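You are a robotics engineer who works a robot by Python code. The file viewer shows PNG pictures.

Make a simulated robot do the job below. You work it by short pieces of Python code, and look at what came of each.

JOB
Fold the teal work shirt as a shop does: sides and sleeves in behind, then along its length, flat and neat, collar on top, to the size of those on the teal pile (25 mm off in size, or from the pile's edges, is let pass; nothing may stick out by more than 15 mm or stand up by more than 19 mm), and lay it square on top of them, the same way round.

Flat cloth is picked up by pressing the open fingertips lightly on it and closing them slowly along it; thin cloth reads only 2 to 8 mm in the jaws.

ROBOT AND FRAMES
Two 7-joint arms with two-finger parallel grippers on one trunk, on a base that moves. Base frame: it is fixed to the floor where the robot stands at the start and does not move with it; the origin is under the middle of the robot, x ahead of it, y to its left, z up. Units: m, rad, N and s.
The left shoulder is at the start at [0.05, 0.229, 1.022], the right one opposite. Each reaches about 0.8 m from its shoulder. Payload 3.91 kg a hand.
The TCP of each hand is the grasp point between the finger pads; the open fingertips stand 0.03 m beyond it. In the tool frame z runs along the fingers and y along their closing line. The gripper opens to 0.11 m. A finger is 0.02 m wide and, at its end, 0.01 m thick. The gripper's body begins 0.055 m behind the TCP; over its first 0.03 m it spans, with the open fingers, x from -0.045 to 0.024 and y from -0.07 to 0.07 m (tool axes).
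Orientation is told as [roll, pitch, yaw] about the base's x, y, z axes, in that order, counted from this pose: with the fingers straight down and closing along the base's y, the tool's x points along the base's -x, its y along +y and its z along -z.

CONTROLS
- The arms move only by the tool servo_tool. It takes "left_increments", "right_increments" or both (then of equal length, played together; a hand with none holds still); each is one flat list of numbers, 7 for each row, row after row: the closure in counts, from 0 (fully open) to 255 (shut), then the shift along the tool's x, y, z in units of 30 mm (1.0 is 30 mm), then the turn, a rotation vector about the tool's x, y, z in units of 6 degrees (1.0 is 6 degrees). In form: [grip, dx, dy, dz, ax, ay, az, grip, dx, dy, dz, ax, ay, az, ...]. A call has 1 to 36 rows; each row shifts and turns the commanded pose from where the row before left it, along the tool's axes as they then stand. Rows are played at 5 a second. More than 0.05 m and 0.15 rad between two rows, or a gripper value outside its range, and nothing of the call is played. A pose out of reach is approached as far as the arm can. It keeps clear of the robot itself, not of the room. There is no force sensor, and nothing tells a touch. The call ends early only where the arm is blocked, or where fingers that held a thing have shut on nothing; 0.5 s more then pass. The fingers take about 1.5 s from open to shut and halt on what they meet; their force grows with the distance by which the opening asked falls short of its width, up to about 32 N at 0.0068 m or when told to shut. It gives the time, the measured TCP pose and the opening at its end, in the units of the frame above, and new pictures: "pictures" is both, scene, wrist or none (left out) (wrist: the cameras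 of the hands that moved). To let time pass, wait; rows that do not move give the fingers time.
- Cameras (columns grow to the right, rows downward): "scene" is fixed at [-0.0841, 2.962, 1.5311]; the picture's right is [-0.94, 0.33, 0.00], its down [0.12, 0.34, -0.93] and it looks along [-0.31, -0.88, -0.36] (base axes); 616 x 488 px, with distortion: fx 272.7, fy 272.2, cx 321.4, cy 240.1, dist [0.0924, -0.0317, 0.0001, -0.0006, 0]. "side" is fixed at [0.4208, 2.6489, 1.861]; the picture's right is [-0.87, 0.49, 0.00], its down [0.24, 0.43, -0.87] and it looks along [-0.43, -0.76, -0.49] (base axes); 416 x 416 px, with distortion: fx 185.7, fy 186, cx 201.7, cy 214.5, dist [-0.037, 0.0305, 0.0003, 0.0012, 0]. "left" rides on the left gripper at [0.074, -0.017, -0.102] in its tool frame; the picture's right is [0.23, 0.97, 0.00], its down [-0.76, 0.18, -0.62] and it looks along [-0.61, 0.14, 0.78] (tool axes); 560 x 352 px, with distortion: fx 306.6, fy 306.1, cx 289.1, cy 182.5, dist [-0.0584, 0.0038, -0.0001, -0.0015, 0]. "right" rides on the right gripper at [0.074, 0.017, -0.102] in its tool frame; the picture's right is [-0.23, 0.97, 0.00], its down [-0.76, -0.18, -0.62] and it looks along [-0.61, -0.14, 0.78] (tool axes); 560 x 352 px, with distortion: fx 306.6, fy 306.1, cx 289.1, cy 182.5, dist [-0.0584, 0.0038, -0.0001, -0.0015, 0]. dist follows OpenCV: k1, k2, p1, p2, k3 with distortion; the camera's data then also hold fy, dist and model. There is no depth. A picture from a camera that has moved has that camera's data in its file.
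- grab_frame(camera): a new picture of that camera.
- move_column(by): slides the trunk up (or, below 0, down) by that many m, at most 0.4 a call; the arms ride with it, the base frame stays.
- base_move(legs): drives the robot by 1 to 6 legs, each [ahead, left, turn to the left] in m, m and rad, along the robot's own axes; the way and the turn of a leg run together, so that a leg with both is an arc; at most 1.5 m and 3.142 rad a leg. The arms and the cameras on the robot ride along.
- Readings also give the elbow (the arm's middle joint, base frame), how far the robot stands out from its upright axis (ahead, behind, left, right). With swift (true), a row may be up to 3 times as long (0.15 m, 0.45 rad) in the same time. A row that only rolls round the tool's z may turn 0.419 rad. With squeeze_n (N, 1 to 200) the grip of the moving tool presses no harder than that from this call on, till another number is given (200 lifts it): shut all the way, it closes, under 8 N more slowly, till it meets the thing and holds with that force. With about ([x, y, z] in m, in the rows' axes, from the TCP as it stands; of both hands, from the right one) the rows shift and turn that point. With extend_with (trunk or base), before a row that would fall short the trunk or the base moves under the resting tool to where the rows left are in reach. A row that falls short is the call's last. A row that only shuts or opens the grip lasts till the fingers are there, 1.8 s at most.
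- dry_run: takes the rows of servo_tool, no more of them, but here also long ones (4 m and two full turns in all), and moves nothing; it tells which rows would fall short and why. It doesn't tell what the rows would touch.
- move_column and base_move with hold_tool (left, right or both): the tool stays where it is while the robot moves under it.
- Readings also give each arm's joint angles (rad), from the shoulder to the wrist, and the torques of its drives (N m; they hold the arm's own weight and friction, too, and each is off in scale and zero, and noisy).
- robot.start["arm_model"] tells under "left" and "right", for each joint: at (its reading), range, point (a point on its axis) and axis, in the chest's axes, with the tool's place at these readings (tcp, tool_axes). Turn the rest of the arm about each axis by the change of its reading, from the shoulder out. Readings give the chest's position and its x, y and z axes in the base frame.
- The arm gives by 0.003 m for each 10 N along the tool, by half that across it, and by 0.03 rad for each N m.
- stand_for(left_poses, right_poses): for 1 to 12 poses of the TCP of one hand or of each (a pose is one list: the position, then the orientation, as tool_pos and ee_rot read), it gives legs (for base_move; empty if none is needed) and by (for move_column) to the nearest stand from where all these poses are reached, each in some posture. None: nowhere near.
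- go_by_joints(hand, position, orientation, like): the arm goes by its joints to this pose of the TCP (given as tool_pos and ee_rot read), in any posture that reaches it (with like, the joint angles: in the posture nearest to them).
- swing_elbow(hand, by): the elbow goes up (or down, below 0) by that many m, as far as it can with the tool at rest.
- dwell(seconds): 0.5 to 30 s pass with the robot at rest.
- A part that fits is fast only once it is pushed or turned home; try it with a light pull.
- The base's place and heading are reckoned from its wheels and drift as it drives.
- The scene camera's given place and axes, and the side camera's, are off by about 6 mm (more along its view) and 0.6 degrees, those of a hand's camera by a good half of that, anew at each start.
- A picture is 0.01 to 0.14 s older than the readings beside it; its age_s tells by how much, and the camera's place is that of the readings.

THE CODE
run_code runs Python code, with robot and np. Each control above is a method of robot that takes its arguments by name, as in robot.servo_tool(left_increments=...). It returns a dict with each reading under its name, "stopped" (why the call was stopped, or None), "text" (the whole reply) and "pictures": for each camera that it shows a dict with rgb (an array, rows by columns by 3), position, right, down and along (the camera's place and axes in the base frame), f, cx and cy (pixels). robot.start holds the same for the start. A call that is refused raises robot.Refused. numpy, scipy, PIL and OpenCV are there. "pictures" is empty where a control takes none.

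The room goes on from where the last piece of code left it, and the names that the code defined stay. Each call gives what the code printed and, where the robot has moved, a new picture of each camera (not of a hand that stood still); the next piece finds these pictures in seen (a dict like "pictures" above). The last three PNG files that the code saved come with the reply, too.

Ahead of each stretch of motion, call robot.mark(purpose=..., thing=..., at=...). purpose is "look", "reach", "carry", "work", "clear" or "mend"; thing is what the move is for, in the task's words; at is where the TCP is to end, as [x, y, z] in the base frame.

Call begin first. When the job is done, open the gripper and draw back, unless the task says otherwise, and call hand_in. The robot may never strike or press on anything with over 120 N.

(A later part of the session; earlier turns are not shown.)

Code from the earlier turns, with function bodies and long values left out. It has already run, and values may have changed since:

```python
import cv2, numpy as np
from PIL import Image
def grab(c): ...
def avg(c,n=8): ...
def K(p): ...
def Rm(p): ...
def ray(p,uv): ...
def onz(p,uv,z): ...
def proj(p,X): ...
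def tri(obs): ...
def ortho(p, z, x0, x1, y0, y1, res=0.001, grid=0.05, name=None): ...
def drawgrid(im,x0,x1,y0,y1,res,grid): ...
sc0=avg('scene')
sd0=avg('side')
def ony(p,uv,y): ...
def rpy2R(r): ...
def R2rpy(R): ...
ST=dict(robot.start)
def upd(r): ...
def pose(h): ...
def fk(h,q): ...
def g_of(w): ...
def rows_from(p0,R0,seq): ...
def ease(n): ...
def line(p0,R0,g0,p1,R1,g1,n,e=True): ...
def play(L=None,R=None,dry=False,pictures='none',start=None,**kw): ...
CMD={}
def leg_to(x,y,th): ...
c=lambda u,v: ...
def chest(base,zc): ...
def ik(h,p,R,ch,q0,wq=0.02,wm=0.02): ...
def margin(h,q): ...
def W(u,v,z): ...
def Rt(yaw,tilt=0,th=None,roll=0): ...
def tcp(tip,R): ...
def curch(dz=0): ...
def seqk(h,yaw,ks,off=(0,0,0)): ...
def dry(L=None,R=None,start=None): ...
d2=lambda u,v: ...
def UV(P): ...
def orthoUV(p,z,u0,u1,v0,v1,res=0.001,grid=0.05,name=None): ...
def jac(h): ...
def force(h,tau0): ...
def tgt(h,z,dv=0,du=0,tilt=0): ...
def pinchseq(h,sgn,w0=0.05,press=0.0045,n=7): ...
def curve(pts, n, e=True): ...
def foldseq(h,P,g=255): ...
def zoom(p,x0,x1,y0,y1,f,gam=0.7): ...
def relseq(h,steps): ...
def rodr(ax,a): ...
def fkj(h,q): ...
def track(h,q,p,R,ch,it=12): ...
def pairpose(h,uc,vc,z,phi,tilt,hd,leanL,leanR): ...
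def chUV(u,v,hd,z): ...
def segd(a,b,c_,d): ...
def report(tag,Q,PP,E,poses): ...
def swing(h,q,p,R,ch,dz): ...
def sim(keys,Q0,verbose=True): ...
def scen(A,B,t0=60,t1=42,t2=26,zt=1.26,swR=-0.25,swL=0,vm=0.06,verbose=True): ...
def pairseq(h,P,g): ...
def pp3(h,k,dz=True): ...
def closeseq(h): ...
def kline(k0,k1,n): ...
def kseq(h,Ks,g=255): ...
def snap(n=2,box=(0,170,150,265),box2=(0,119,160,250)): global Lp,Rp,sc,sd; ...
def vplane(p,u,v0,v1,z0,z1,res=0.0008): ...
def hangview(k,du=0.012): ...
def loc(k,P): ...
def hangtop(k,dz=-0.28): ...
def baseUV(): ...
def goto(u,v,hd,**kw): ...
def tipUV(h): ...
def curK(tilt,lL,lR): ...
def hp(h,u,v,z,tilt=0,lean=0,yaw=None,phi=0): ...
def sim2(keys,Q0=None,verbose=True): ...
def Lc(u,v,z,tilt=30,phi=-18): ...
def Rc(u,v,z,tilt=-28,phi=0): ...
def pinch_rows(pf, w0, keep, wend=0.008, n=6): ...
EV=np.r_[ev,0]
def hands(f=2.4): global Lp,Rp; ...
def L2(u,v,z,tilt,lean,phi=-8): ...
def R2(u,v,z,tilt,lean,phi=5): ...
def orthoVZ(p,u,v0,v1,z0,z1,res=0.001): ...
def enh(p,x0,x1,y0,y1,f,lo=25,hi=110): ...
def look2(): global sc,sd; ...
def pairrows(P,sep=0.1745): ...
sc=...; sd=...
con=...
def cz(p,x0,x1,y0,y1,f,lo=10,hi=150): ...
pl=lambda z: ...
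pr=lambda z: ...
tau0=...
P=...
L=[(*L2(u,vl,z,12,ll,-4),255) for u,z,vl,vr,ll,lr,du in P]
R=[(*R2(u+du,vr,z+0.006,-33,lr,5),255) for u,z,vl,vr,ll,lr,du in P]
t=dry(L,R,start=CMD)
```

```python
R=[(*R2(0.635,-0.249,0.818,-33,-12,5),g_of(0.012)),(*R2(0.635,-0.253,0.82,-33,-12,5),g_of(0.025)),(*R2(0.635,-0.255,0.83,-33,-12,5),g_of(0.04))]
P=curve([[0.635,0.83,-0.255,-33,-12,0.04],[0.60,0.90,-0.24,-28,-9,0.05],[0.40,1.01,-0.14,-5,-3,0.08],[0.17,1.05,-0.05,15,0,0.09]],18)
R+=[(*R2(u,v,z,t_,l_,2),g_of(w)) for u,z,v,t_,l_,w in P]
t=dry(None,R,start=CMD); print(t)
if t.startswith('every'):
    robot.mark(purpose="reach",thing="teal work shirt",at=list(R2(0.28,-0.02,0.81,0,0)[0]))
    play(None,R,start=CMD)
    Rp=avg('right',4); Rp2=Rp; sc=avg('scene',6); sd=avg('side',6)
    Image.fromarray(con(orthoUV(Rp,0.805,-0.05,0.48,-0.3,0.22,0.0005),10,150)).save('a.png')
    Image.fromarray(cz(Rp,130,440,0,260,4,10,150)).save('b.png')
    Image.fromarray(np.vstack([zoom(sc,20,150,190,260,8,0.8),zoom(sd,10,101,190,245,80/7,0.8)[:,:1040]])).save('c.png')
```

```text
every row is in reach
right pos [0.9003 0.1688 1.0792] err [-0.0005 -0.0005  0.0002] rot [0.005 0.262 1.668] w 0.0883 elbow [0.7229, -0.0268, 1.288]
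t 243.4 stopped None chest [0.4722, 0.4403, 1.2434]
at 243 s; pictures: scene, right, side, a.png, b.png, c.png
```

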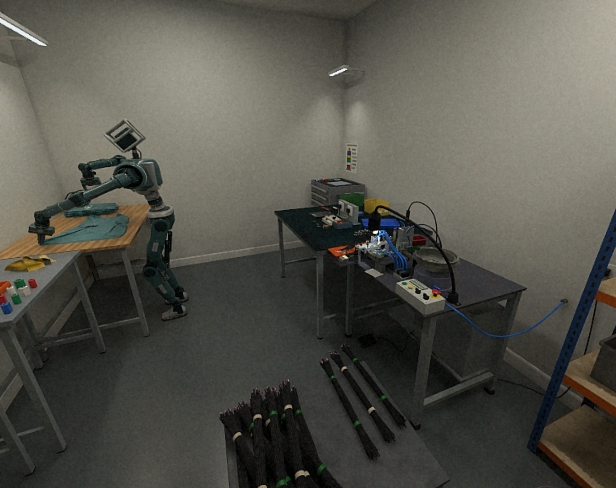

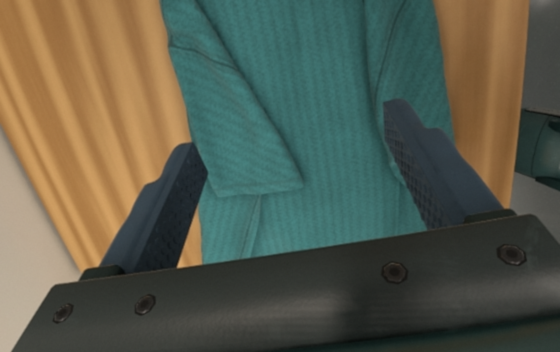

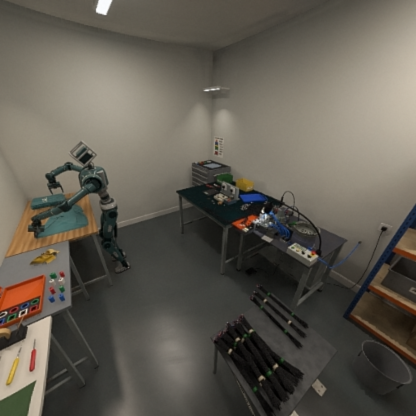

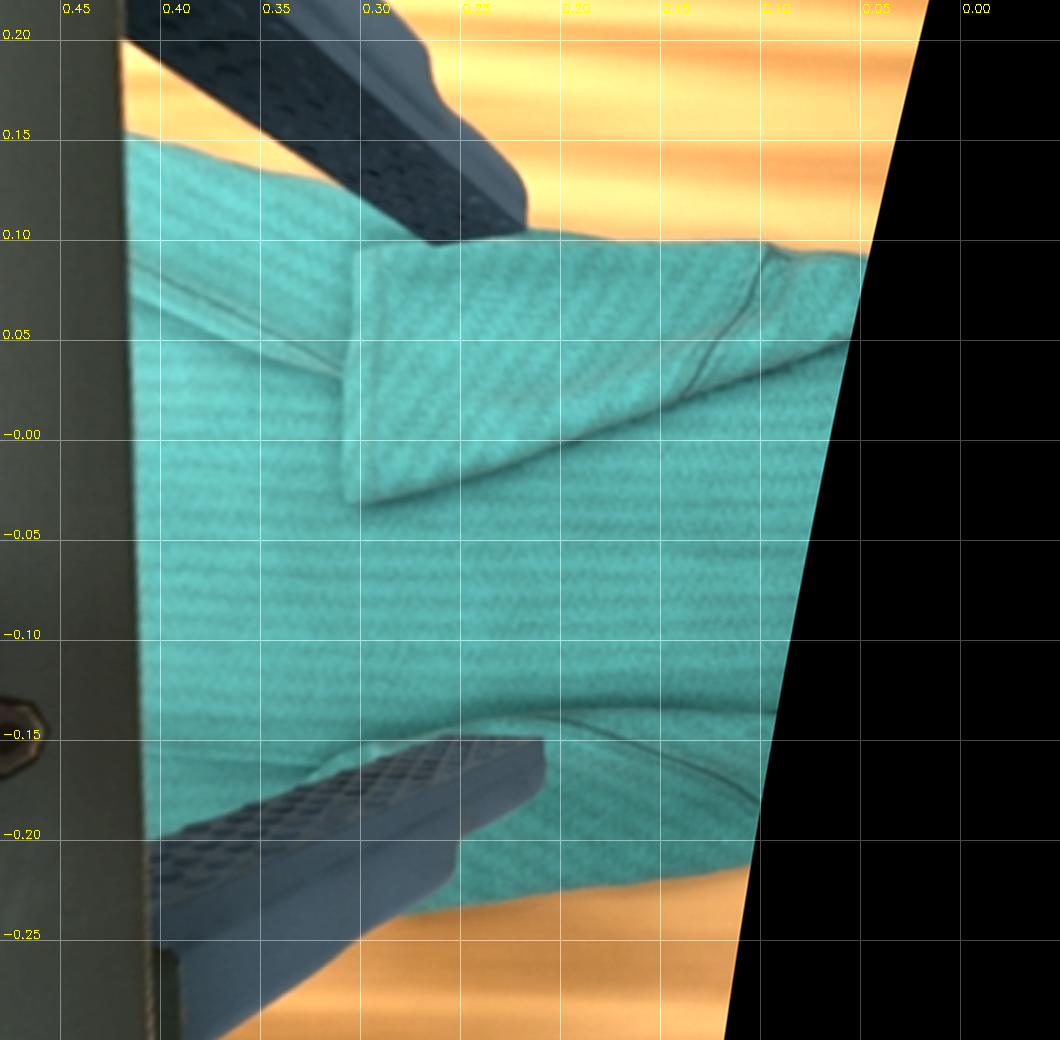

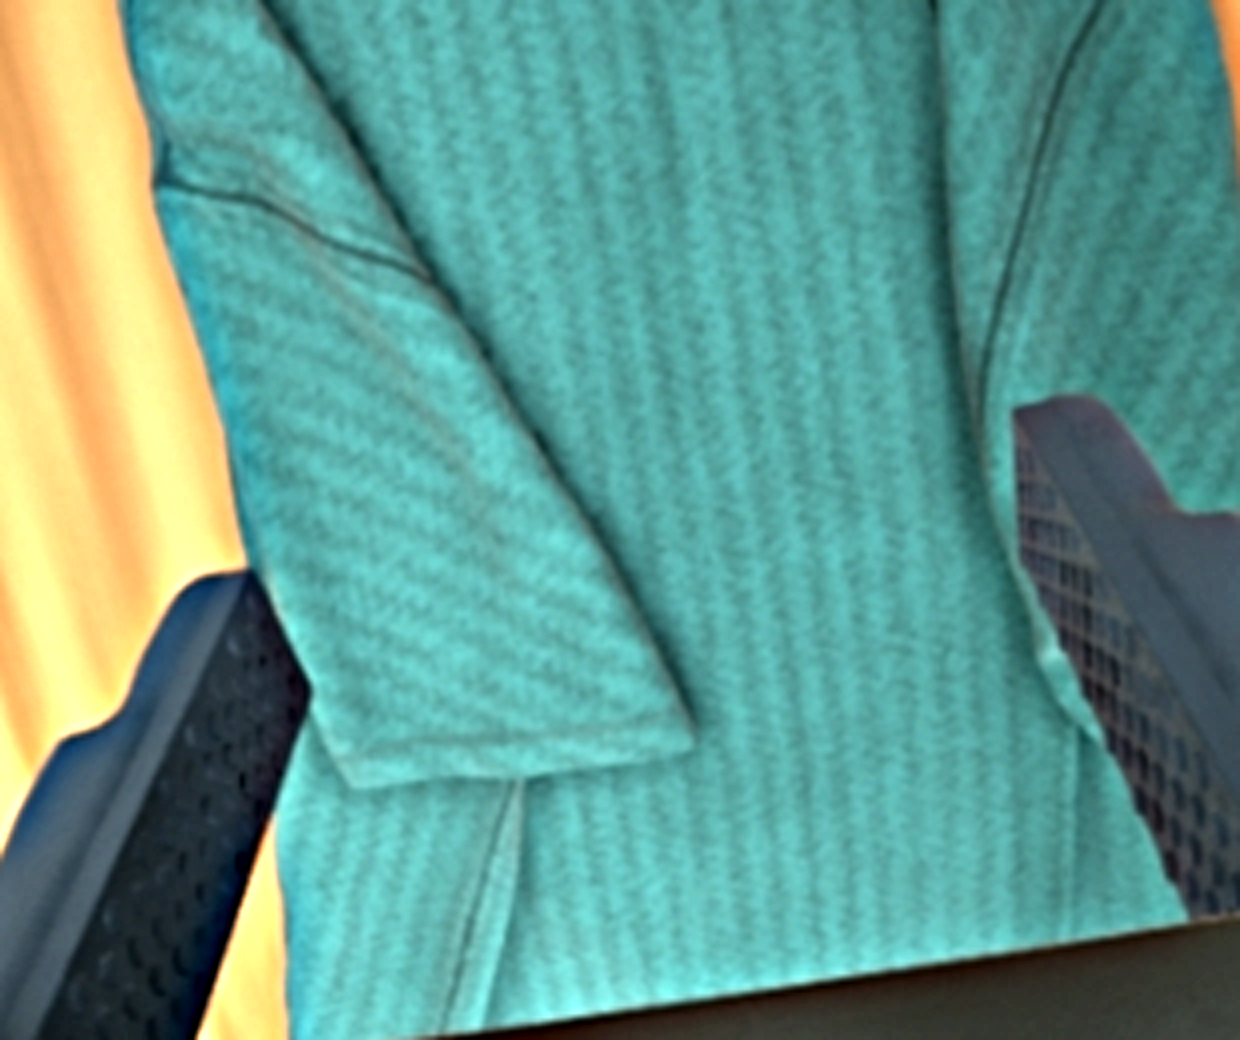

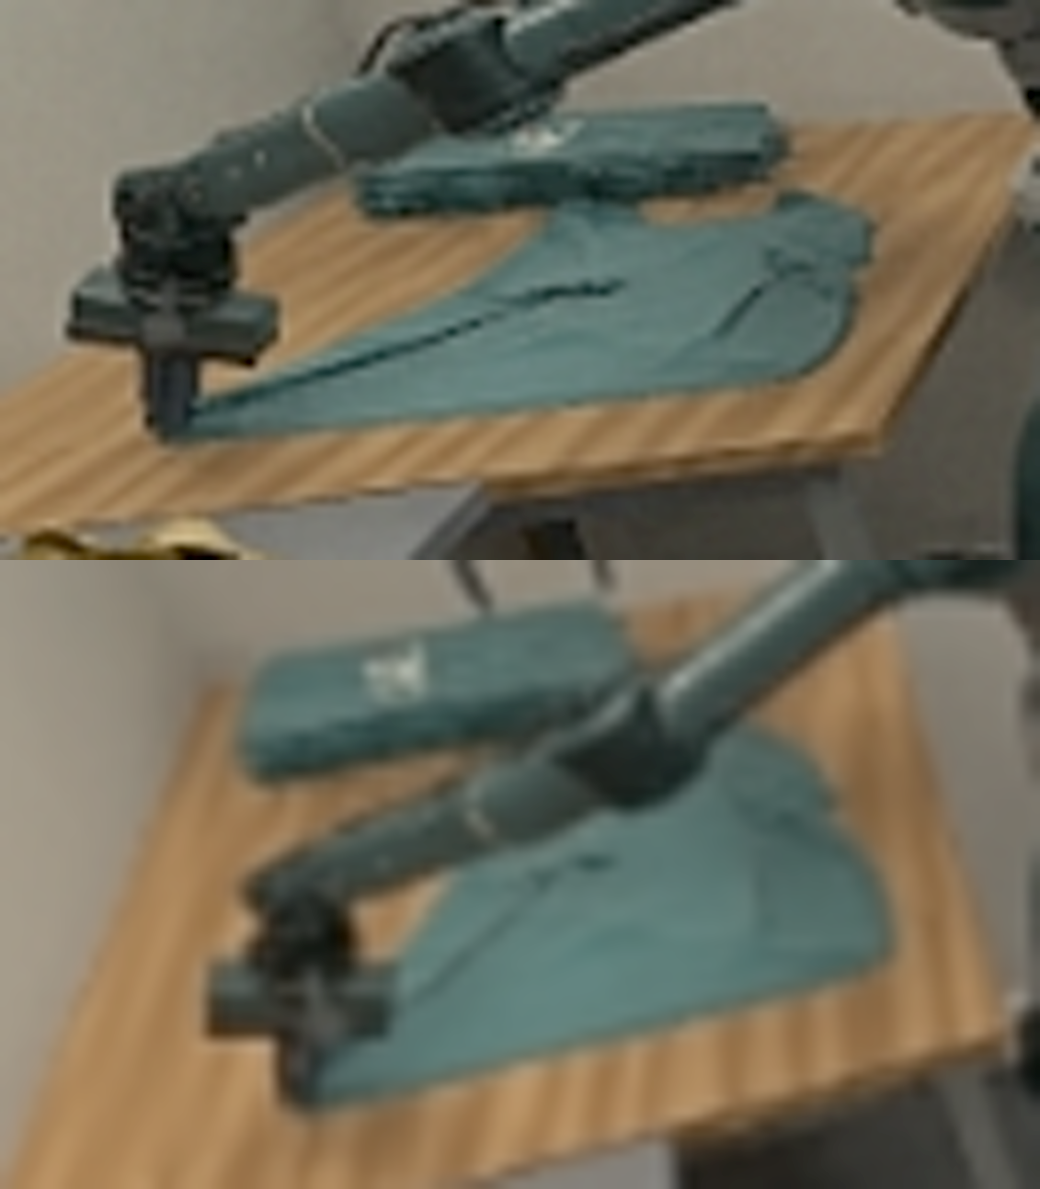

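```python
pr=lambda z: R2(0.279,-0.014,z,0,-1.5,14)
R=line(*CMD['right'],g_of(0.09),*pr(0.835),g_of(0.044),11)
t=dry(None,R,start=CMD); print(t)
if t.startswith('every'):
    play(None,R,start=CMD)
    Rp=avg('right',4)
    Image.fromarray(zoom(Rp,0,560,0,270,2.2,0.8)).save('a.png')
    Image.fromarray(con(orthoUV(Rp,0.812,0.2,0.4,-0.1,0.1,0.00025,0.02),10,150)).save('b.png')
```

```text
every row is in reach
right pos [0.931  0.273  0.8647] err [-0.0005  0.0002 -0.0003] rot [0.024 0.    1.873] w 0.0439 elbow [0.7879, 0.0479, 1.1881]
t 245.9 stopped None chest [0.4721, 0.4403, 1.2449]
at 246 s; pictures: scene, right, side, a.png, b.png
```

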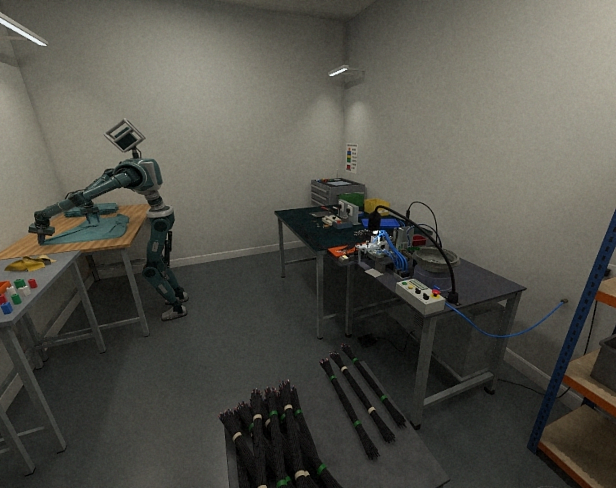

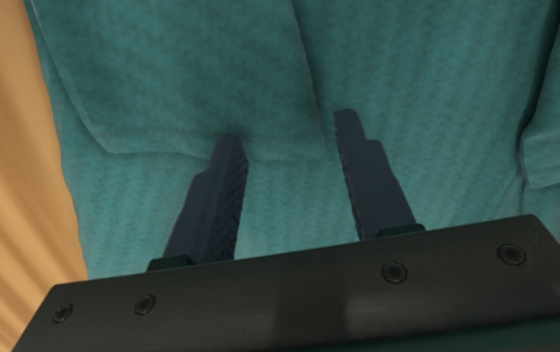

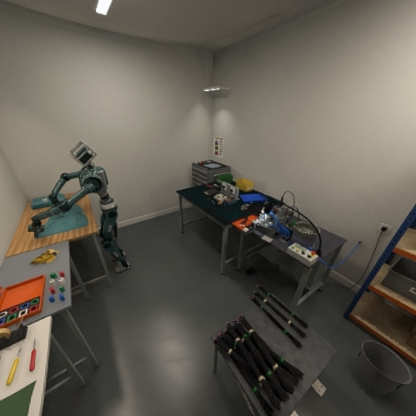

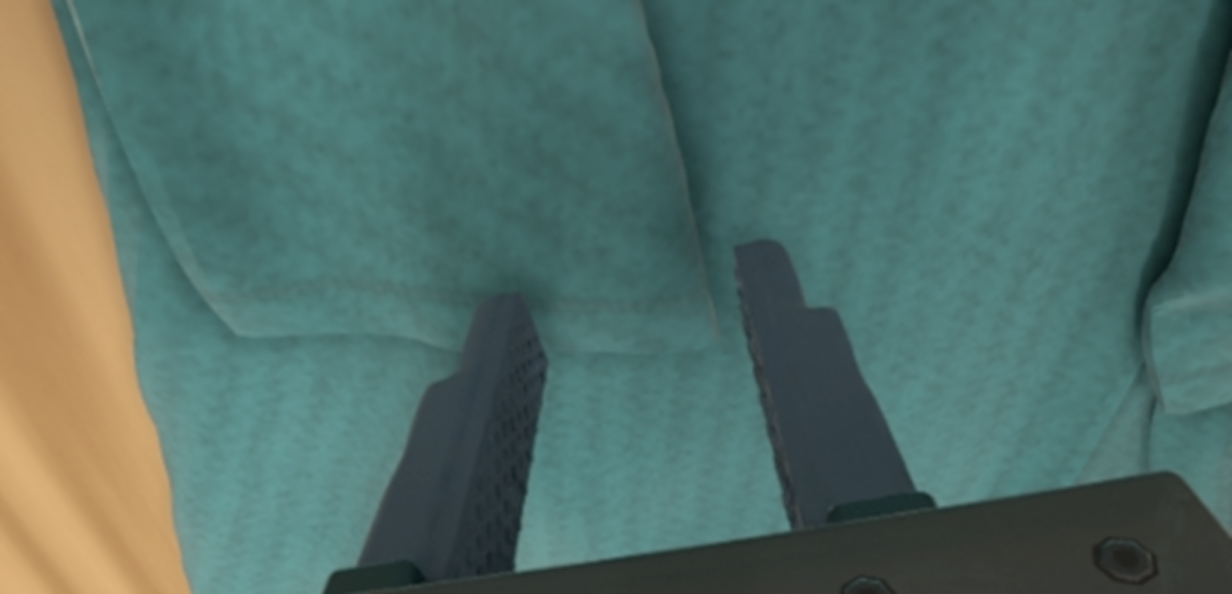

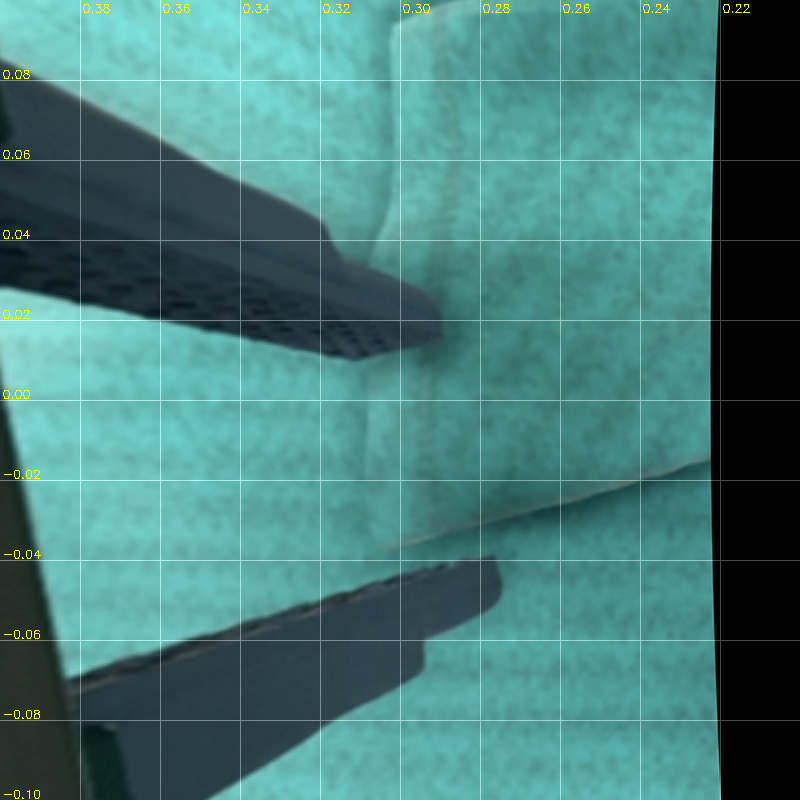

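```python
pr=lambda z: R2(0.281,-0.0165,z,0,-1.5,14)
play(None,line(*CMD['right'],g_of(0.044),*pr(0.811),g_of(0.044),3),start=CMD)
tau0['right']=np.array(ST['right_joint torques'])
play(None,line(*CMD['right'],g_of(0.044),*pr(0.8045),g_of(0.044),2),start=CMD)
print(force('right',tau0['right']),tipUV('right'))
Rp=avg('right',4); Image.fromarray(zoom(Rp,0,560,0,270,2.2,0.8)).save('a.png')
```

```text
right pos [0.9285 0.2742 0.8415] err [-0.0004 -0.0005  0.0005] rot [0.024 0.    1.873] w 0.0439 elbow [0.7878, 0.0539, 1.1749]
t 246.9 stopped None chest [0.4721, 0.4403, 1.2449]
right pos [0.9284 0.2743 0.8366] err [-0.0005 -0.0004  0.0021] rot [0.021 0.002 1.873] w 0.0438 elbow [0.788, 0.055, 1.172]
t 247.8 stopped None chest [0.4718, 0.4404, 1.245]
[-1.0866 -1.3468  6.3943] [ 0.2806 -0.0168  0.8066]
at 248 s; pictures: scene, right, side, a.png
```

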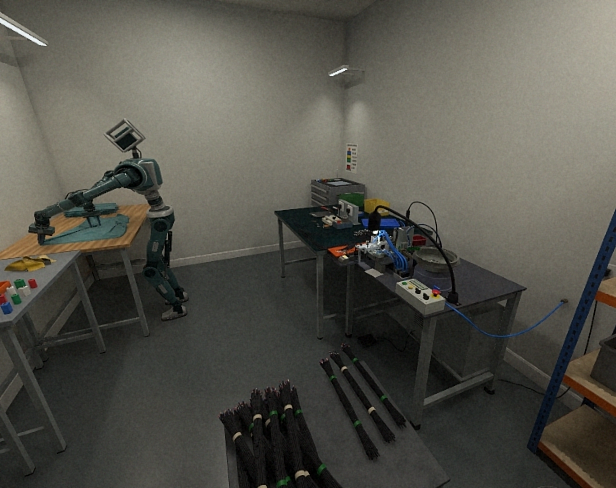

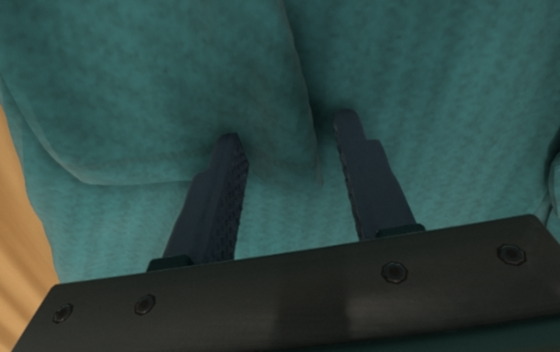

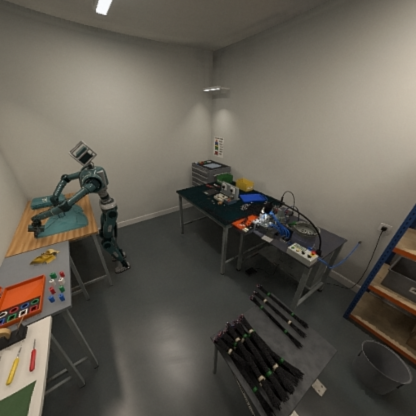

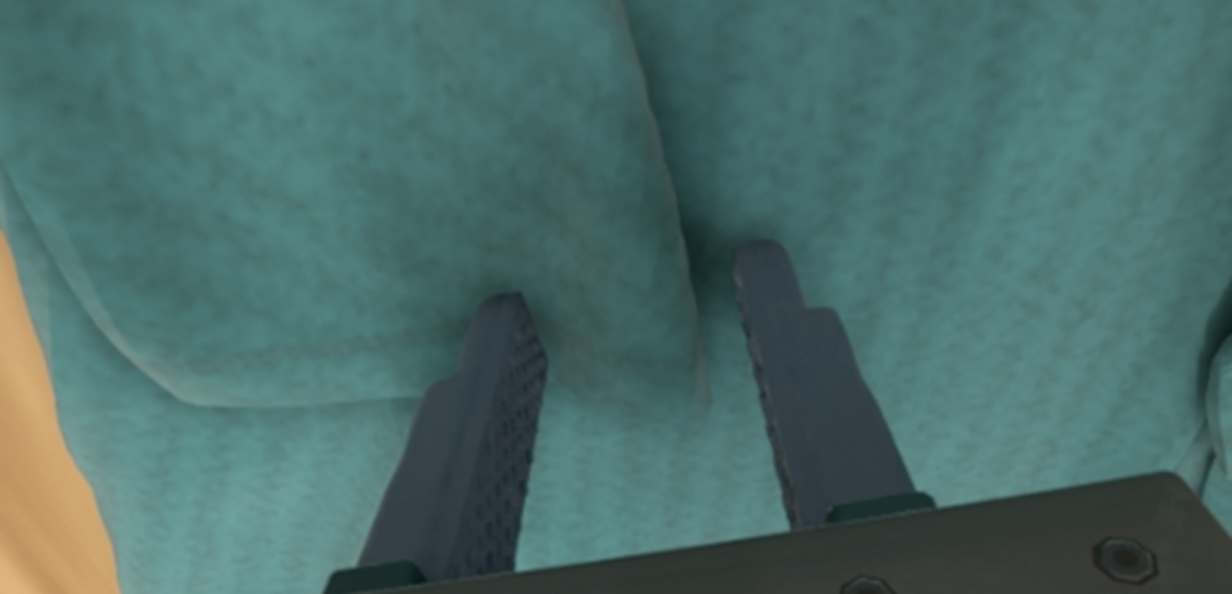

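```python
R=pinch_rows(pr(0.8056),0.044,EV)
play(None,R,start=CMD)
p=UV(CMD['right'][0])[0]; print(p)
R=line(*CMD['right'],255,*R2(p[0]-0.012,p[1]+0.012,0.85,0,2,12),255,4)
if ST['right_grip_width']>0.0012: play(None,R,start=CMD)
snap(4,(20,150,170,260),(10,101,180,245))
```

```text
right pos [0.9473 0.2809 0.8365] err [-0.0006  0.0002  0.0014] rot [0.028 0.    1.878] w 0.005 elbow [0.7961, 0.0691, 1.169]
t 249.8 stopped None chest [0.4718, 0.4403, 1.2449]
[0.286  0.0037 0.8351]
right pos [0.9589 0.2688 0.8805] err [-0.0007 -0.0004  0.0005] rot [-0.03  -0.002  1.841] w 0.005 elbow [0.789, 0.0481, 1.1949]
t 251.0 stopped None chest [0.472, 0.4401, 1.2442]
at 251 s; pictures: scene, right, side, a.png, b.png
```

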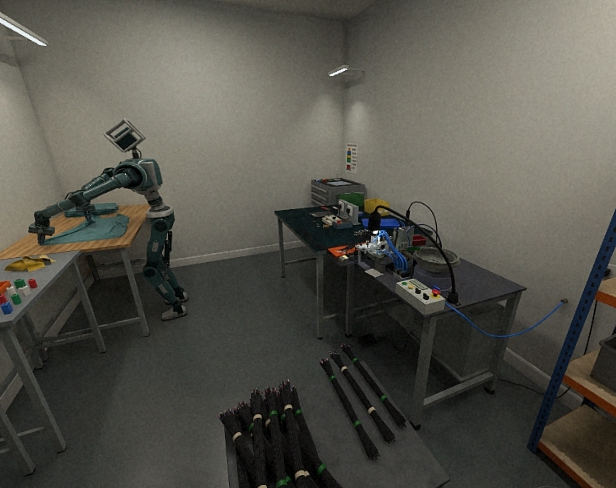

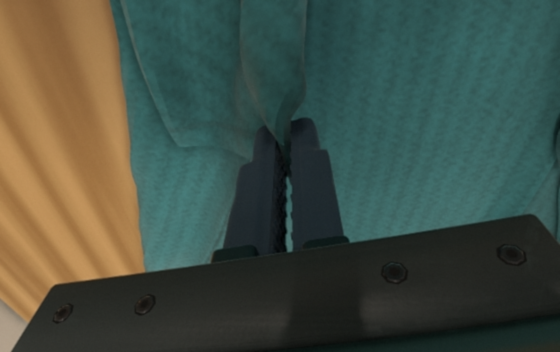

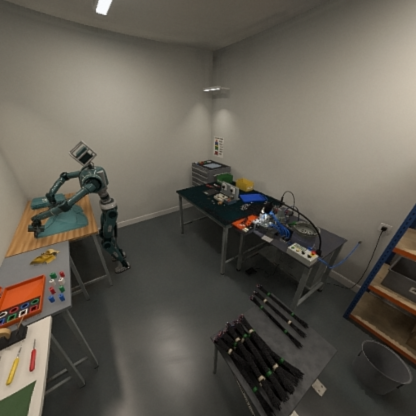

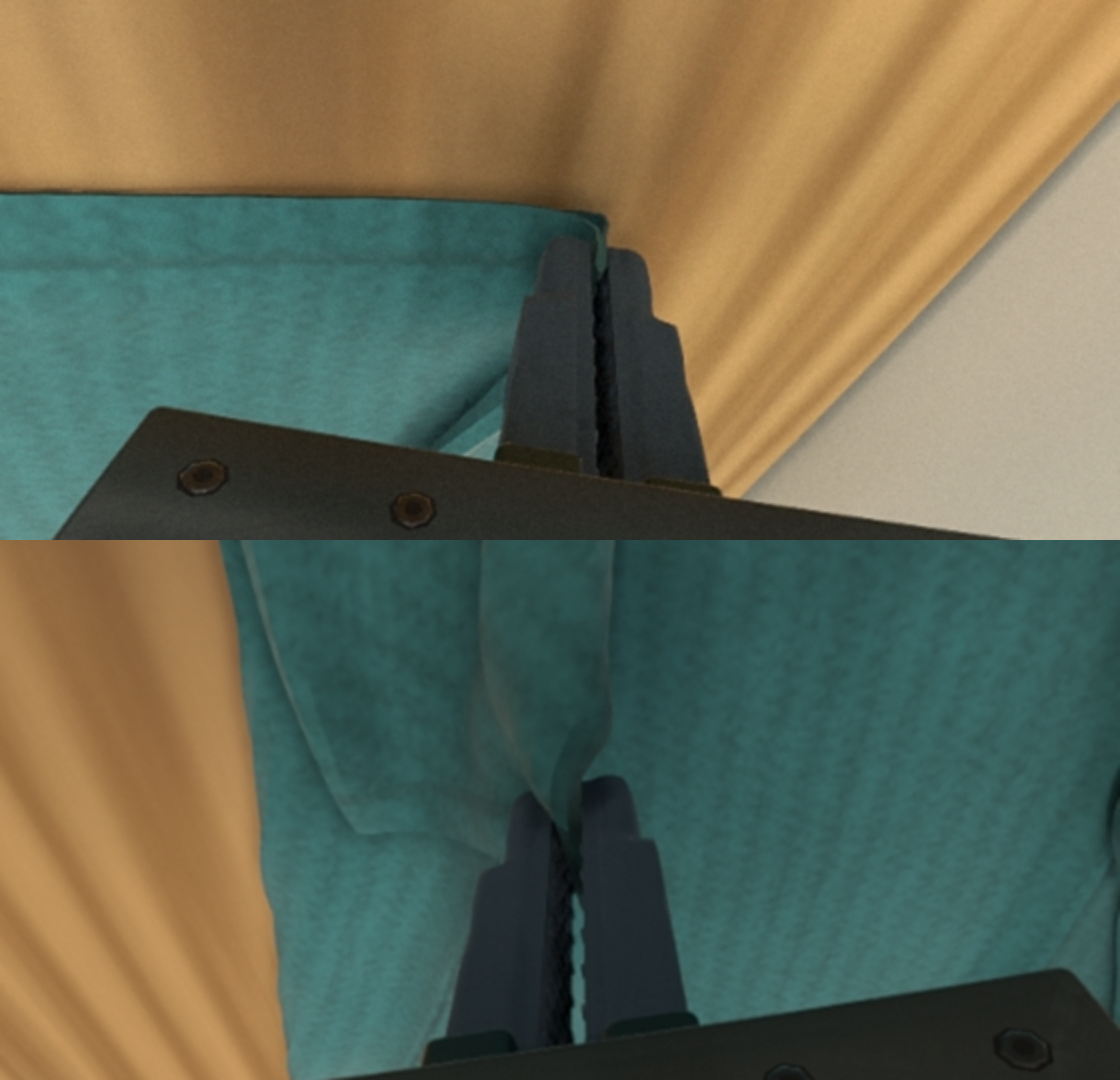

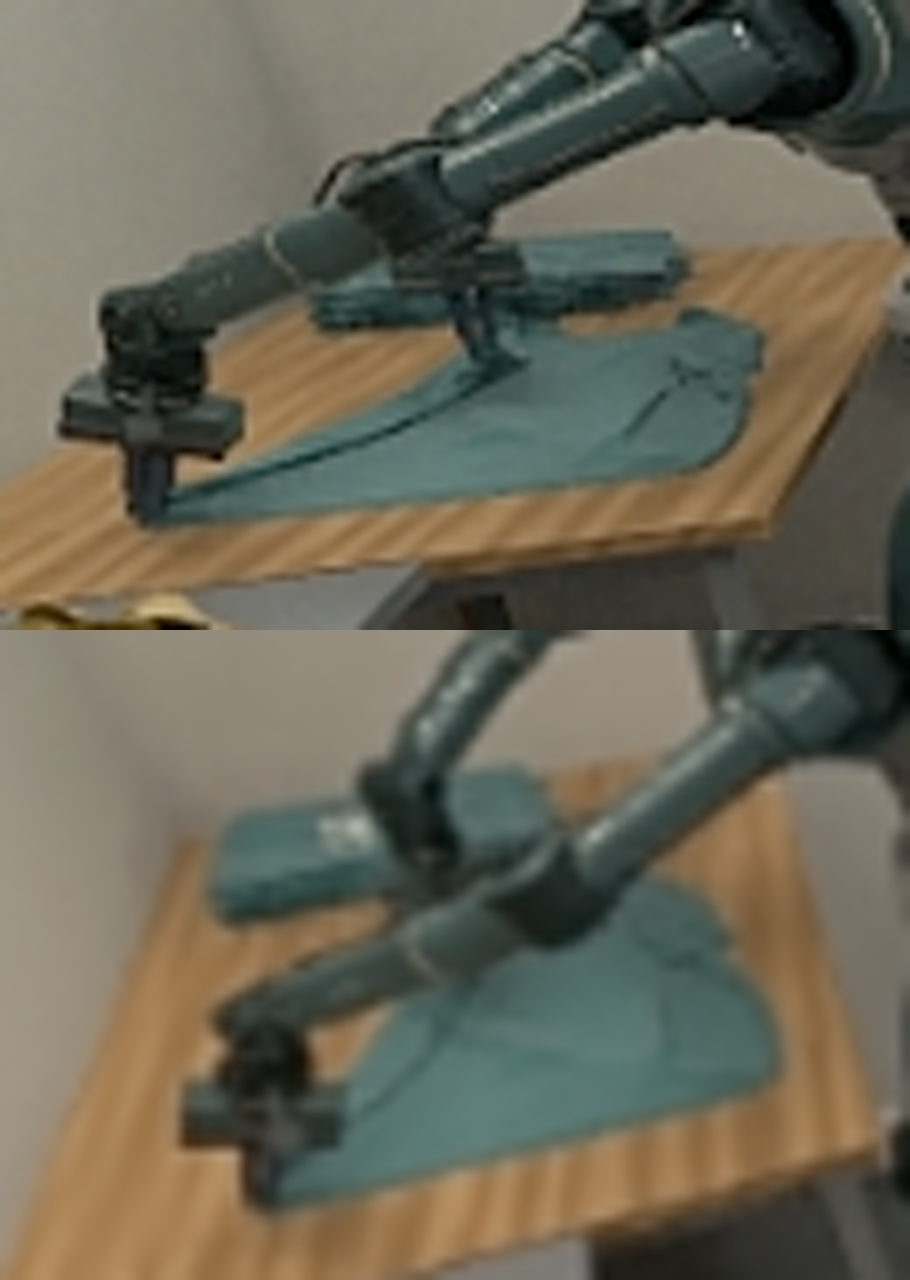

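```python
P=curve([[0.016,0.85,0.274,0,2,12],[0.07,0.955,0.21,-10,10,6],[0.14,1.01,0.15,-18,18,2],[0.195,0.995,0.13,-20,24,0]],13)
R=[(*R2(u,v,z,t_,l_,ph),255) for v,z,u,t_,l_,ph in P]
L=line(*CMD['left'],255,*L2(0.628,0.172,0.855,12,20,-4),255,13)
t=dry(L,R,start=CMD); print(t)
if t.startswith('every'):
    robot.mark(purpose="work",thing="teal work shirt",at=list(R[-1][0]))
    play(L,R,start=CMD); snap(4,(20,150,160,260),(10,101,175,245))
    Image.fromarray(con(orthoUV(Rp,0.805,-0.05,0.58,-0.3,0.22,0.0006),10,150)).save('c.png')
```

```text
every row is in reach
left pos [1.0849 0.6316 0.8848] err [ 0.0004 -0.0068  0.0022] rot [ 0.361 -0.227 -1.588] w 0.0025 elbow [0.7689, 0.817, 1.145]
right pos [1.136  0.1315 1.0201] err [-0.001   0.0048 -0.0007] rot [-0.414 -0.361  1.637] w 0.0048 elbow [0.7689, 0.016, 1.2171]
t 254.3 stopped None chest [0.4721, 0.4401, 1.2435]
at 266 s; pictures: scene, right, left, side, a.png, b.png, c.png
```

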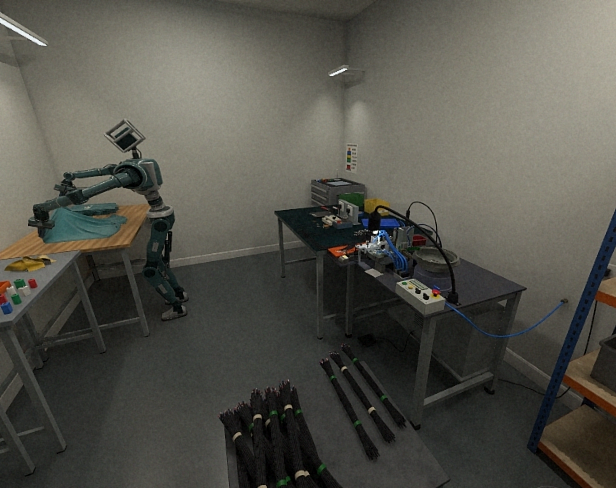

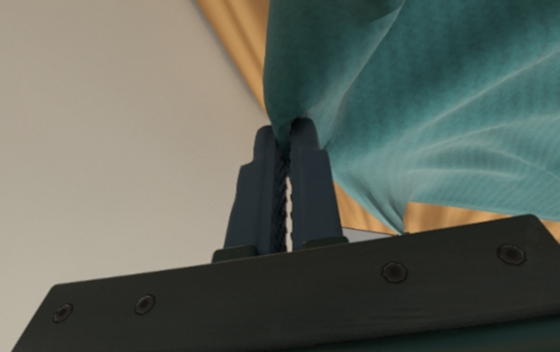

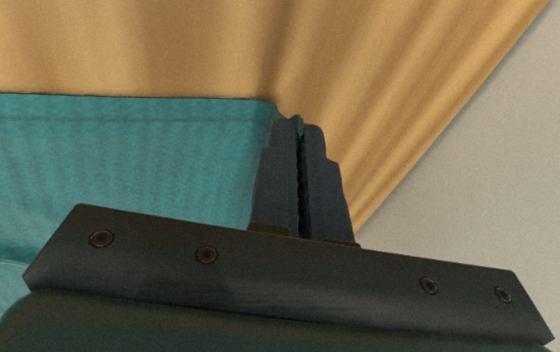

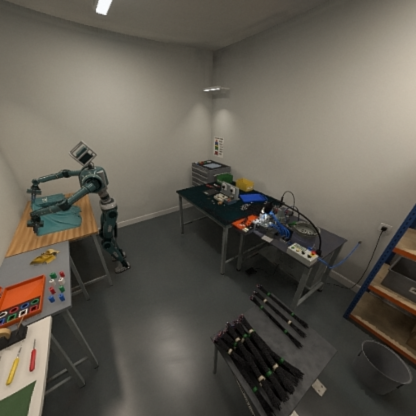

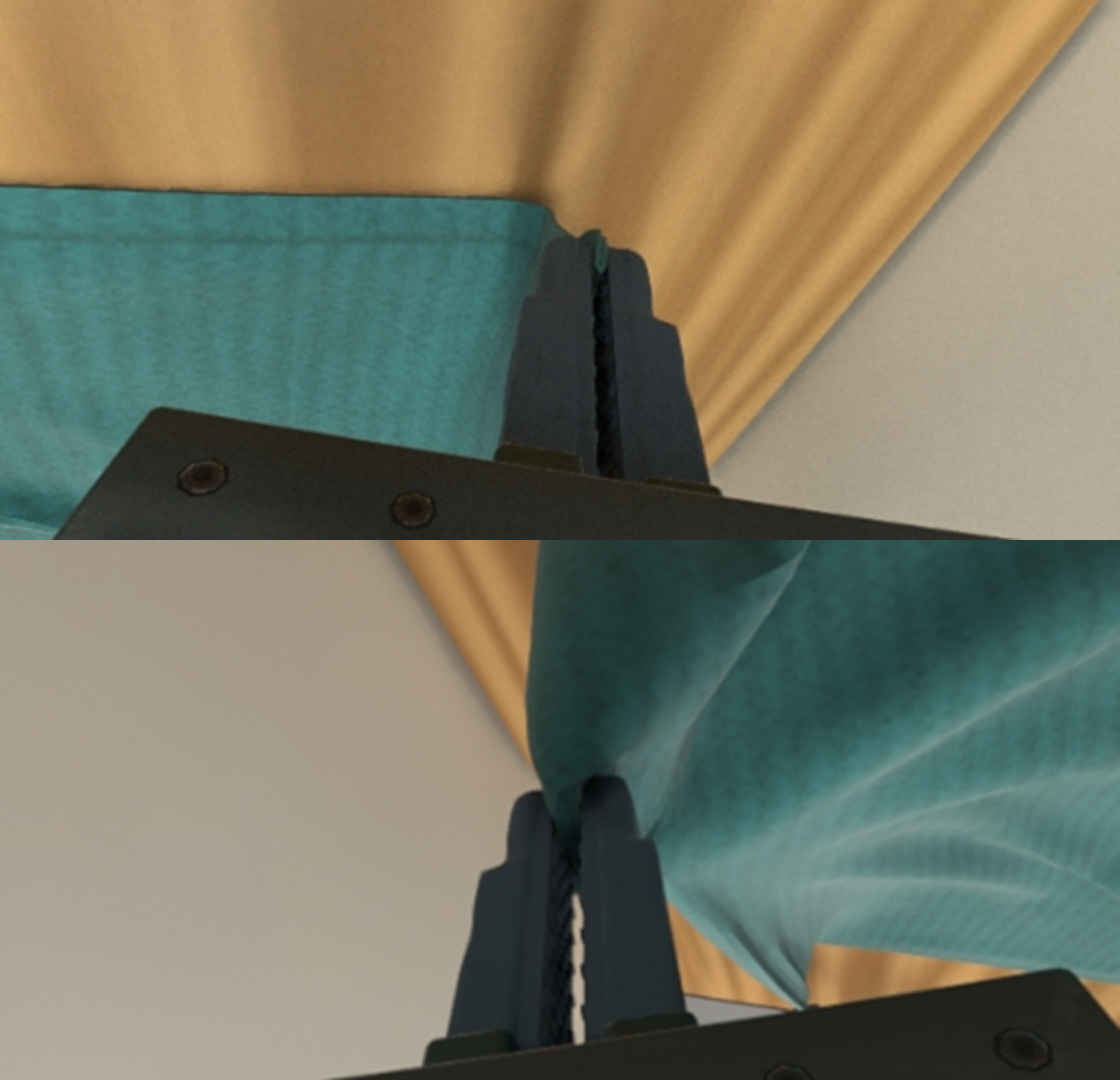

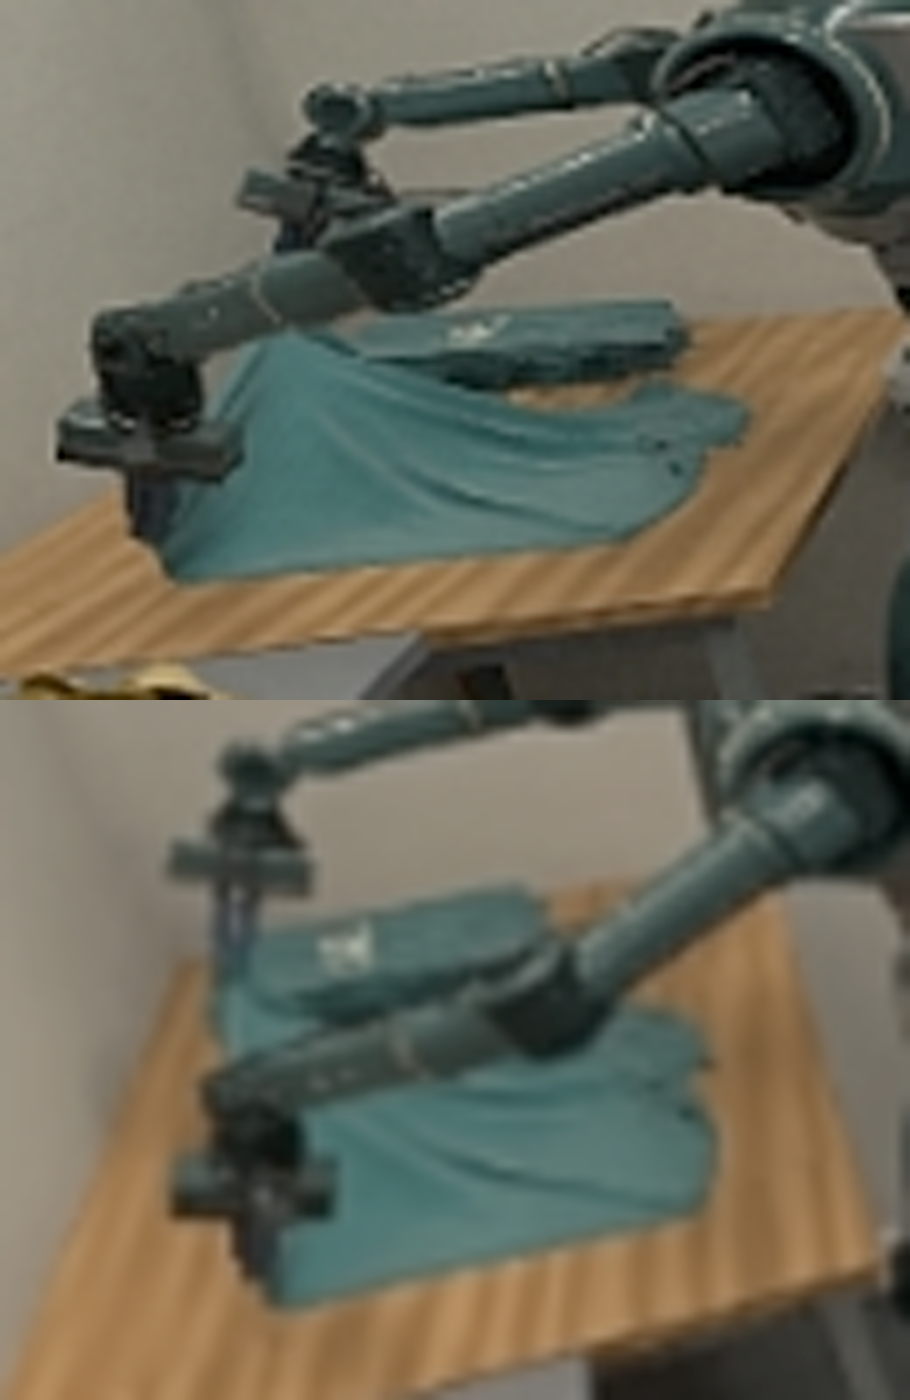

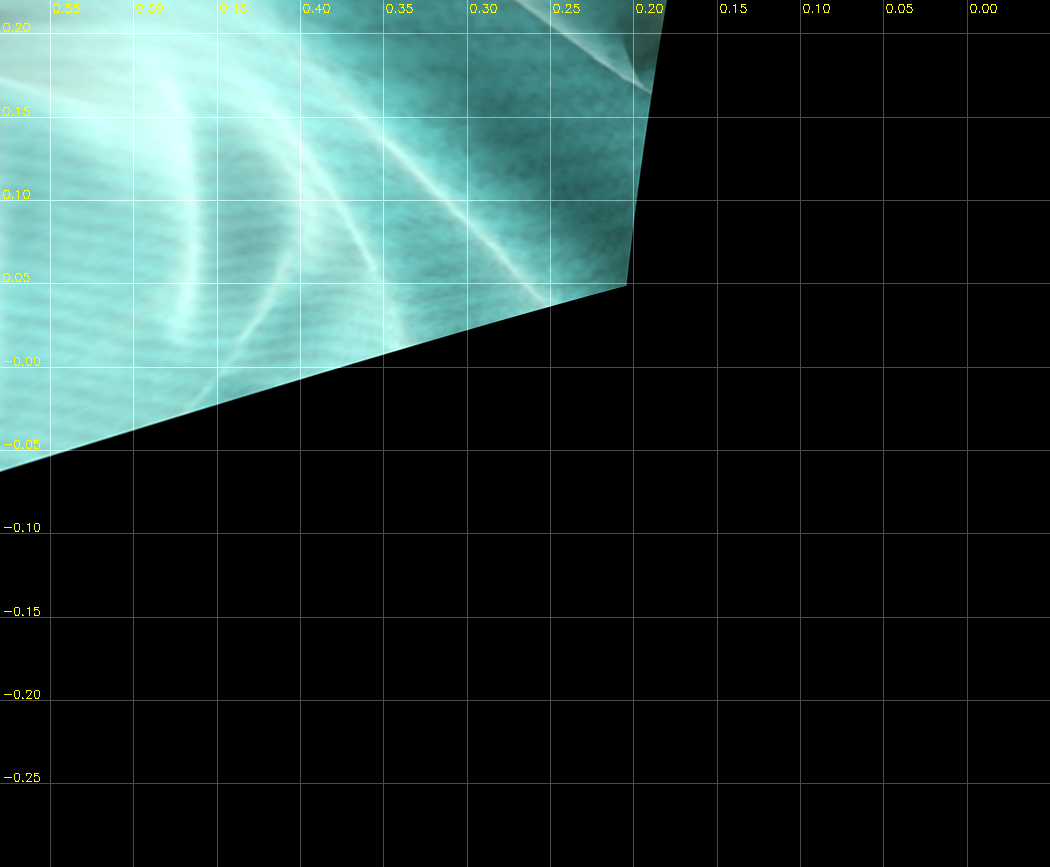

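```python
print(tipUV('left'),tipUV('right'),ST['left_grip_width'],ST['right_grip_width'])
ims=[]
for nm in ['L1','R1','L3','R3','L4','R4']:
    p=globals()[nm]
    if isinstance(p,dict) and 'rgb' in p:
        print(nm,UV(p['position']))
        ims.append(orthoUV(p,0.802,-0.2,0.8,-0.42,0.42,0.0018))
ims+= [orthoUV(sd0,0.802,-0.2,0.8,-0.42,0.42,0.0018),orthoUV(sc0,0.802,-0.2,0.8,-0.42,0.42,0.0018)]
while len(ims)%2: ims.append(ims[-1])
Image.fromarray(np.vstack([np.hstack(ims[i:i+2]) for i in range(0,len(ims),2)])).save('a.png')
```

```text
[0.6206 0.1722 0.8575] [0.1352 0.1942 0.9944] 0.0025 0.0048
L1 [[ 0.3018 -0.709   1.3734]]
R1 [[-0.2324 -0.7419  1.3728]]
L3 [[0.716  0.1235 1.0139]]
R3 [[-0.0519  0.1243  1.0139]]
L4 [[0.7137 0.1227 0.9345]]
R4 [[-0.0542  0.1297  0.9355]]
at 266 s; pictures: a.png
```

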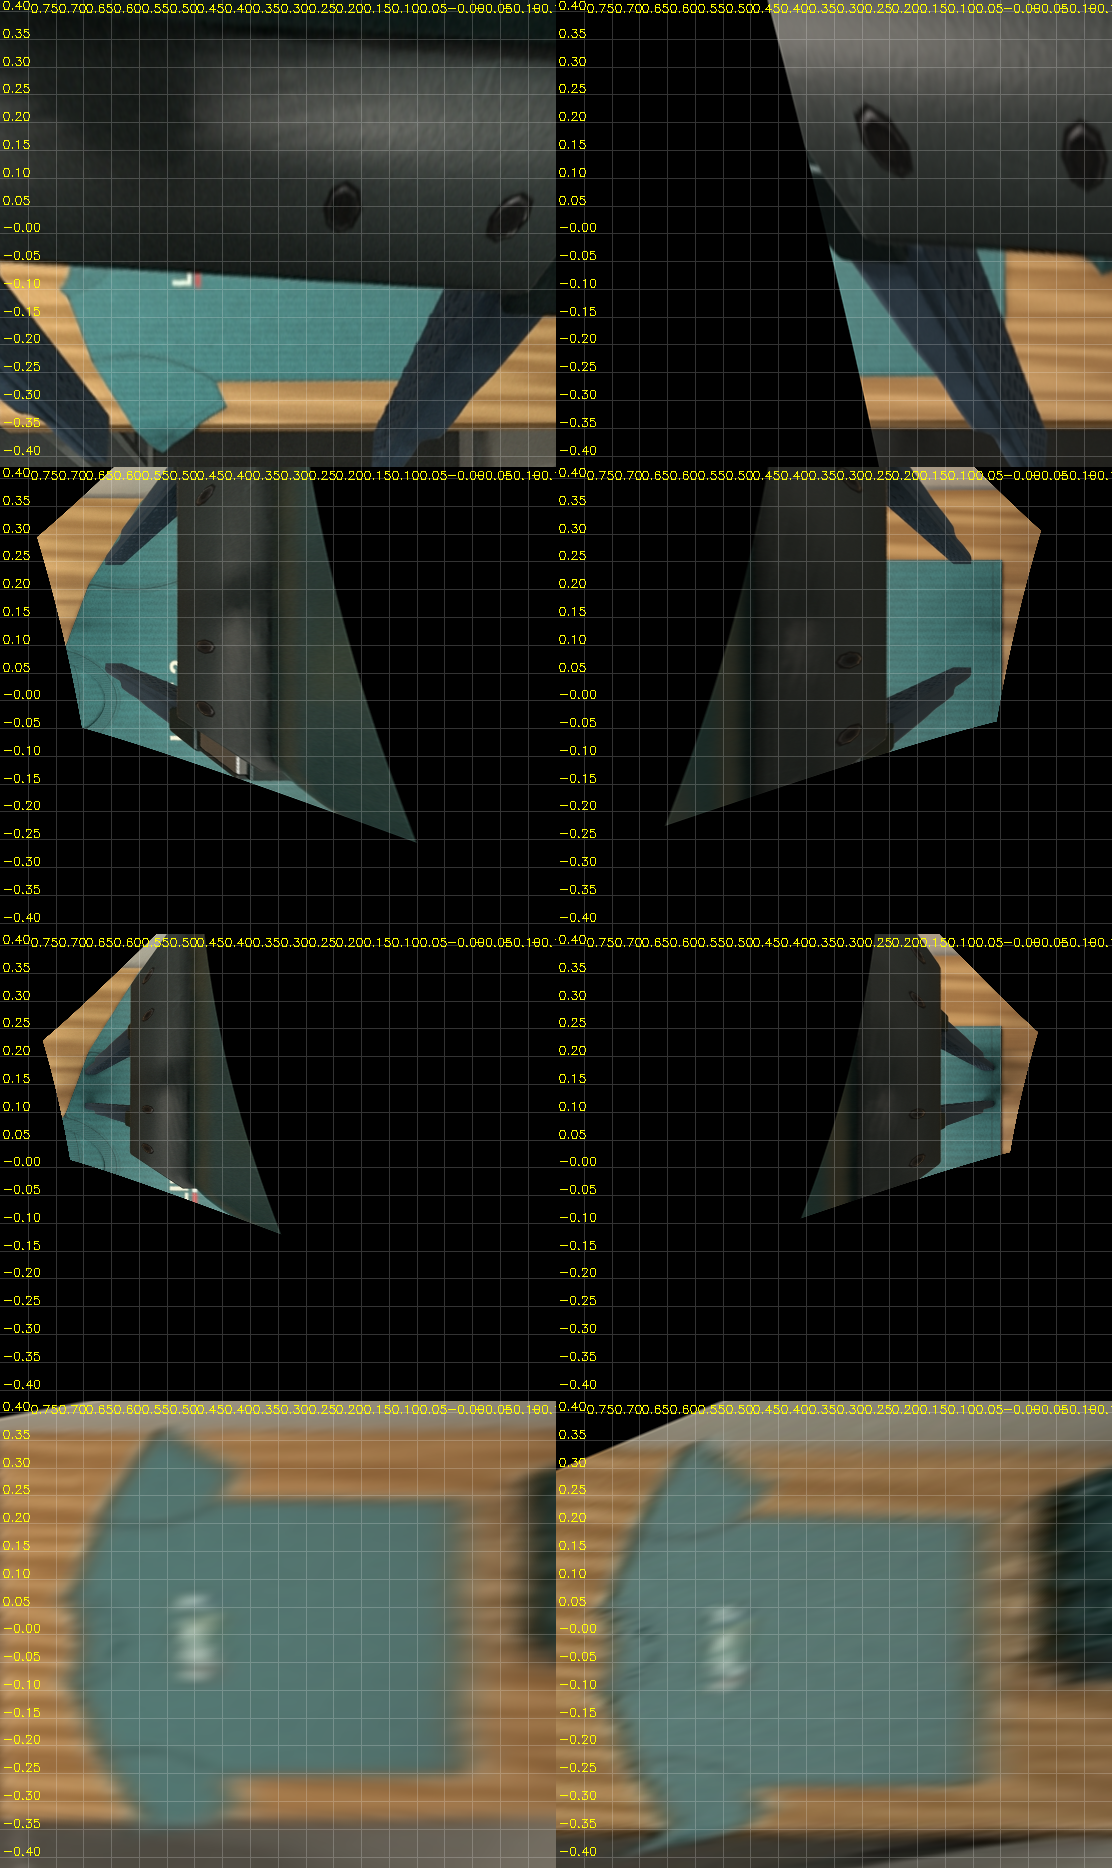

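```python
P=curve([[0.195,0.995,0.13,-20,24,0],[0.215,0.965,0.15,-15,29,-3],[0.265,0.905,0.152,-8,38,-8]],9)
R=[(*R2(u,v,z,t_,l_,ph),255) for v,z,u,t_,l_,ph in P]
L=line(*CMD['left'],255,*L2(0.628,0.205,0.822,12,28,-4),255,9)
t=dry(L,R,start=CMD); print(t)
if t.startswith('every'):
    robot.mark(purpose="mend",thing="teal work shirt",at=list(R[-1][0]))
    play(L,R,start=CMD); snap(4,(20,150,160,260),(10,101,175,245))
    A=orthoUV(sc,0.802,-0.2,0.75,-0.33,0.33,0.001); B=orthoUV(sd,0.802,-0.2,0.75,-0.33,0.33,0.001)
    Image.fromarray(np.vstack([A,B])).save('c.png')
```

```text
every row is in reach
left pos [1.1143 0.6377 0.8488] err [ 0.0006 -0.0024  0.0009] rot [ 0.489 -0.215 -1.579] w 0.0025 elbow [0.772, 0.793, 1.1231]
right pos [1.1971 0.1626 0.9295] err [-0.0013  0.0013  0.0011] rot [-0.658 -0.145  1.497] w 0.0047 elbow [0.8051, 0.082, 1.1811]
t 272.3 stopped None chest [0.4721, 0.4402, 1.2437]
at 284 s; pictures: scene, right, left, side, a.png, b.png, c.png
```

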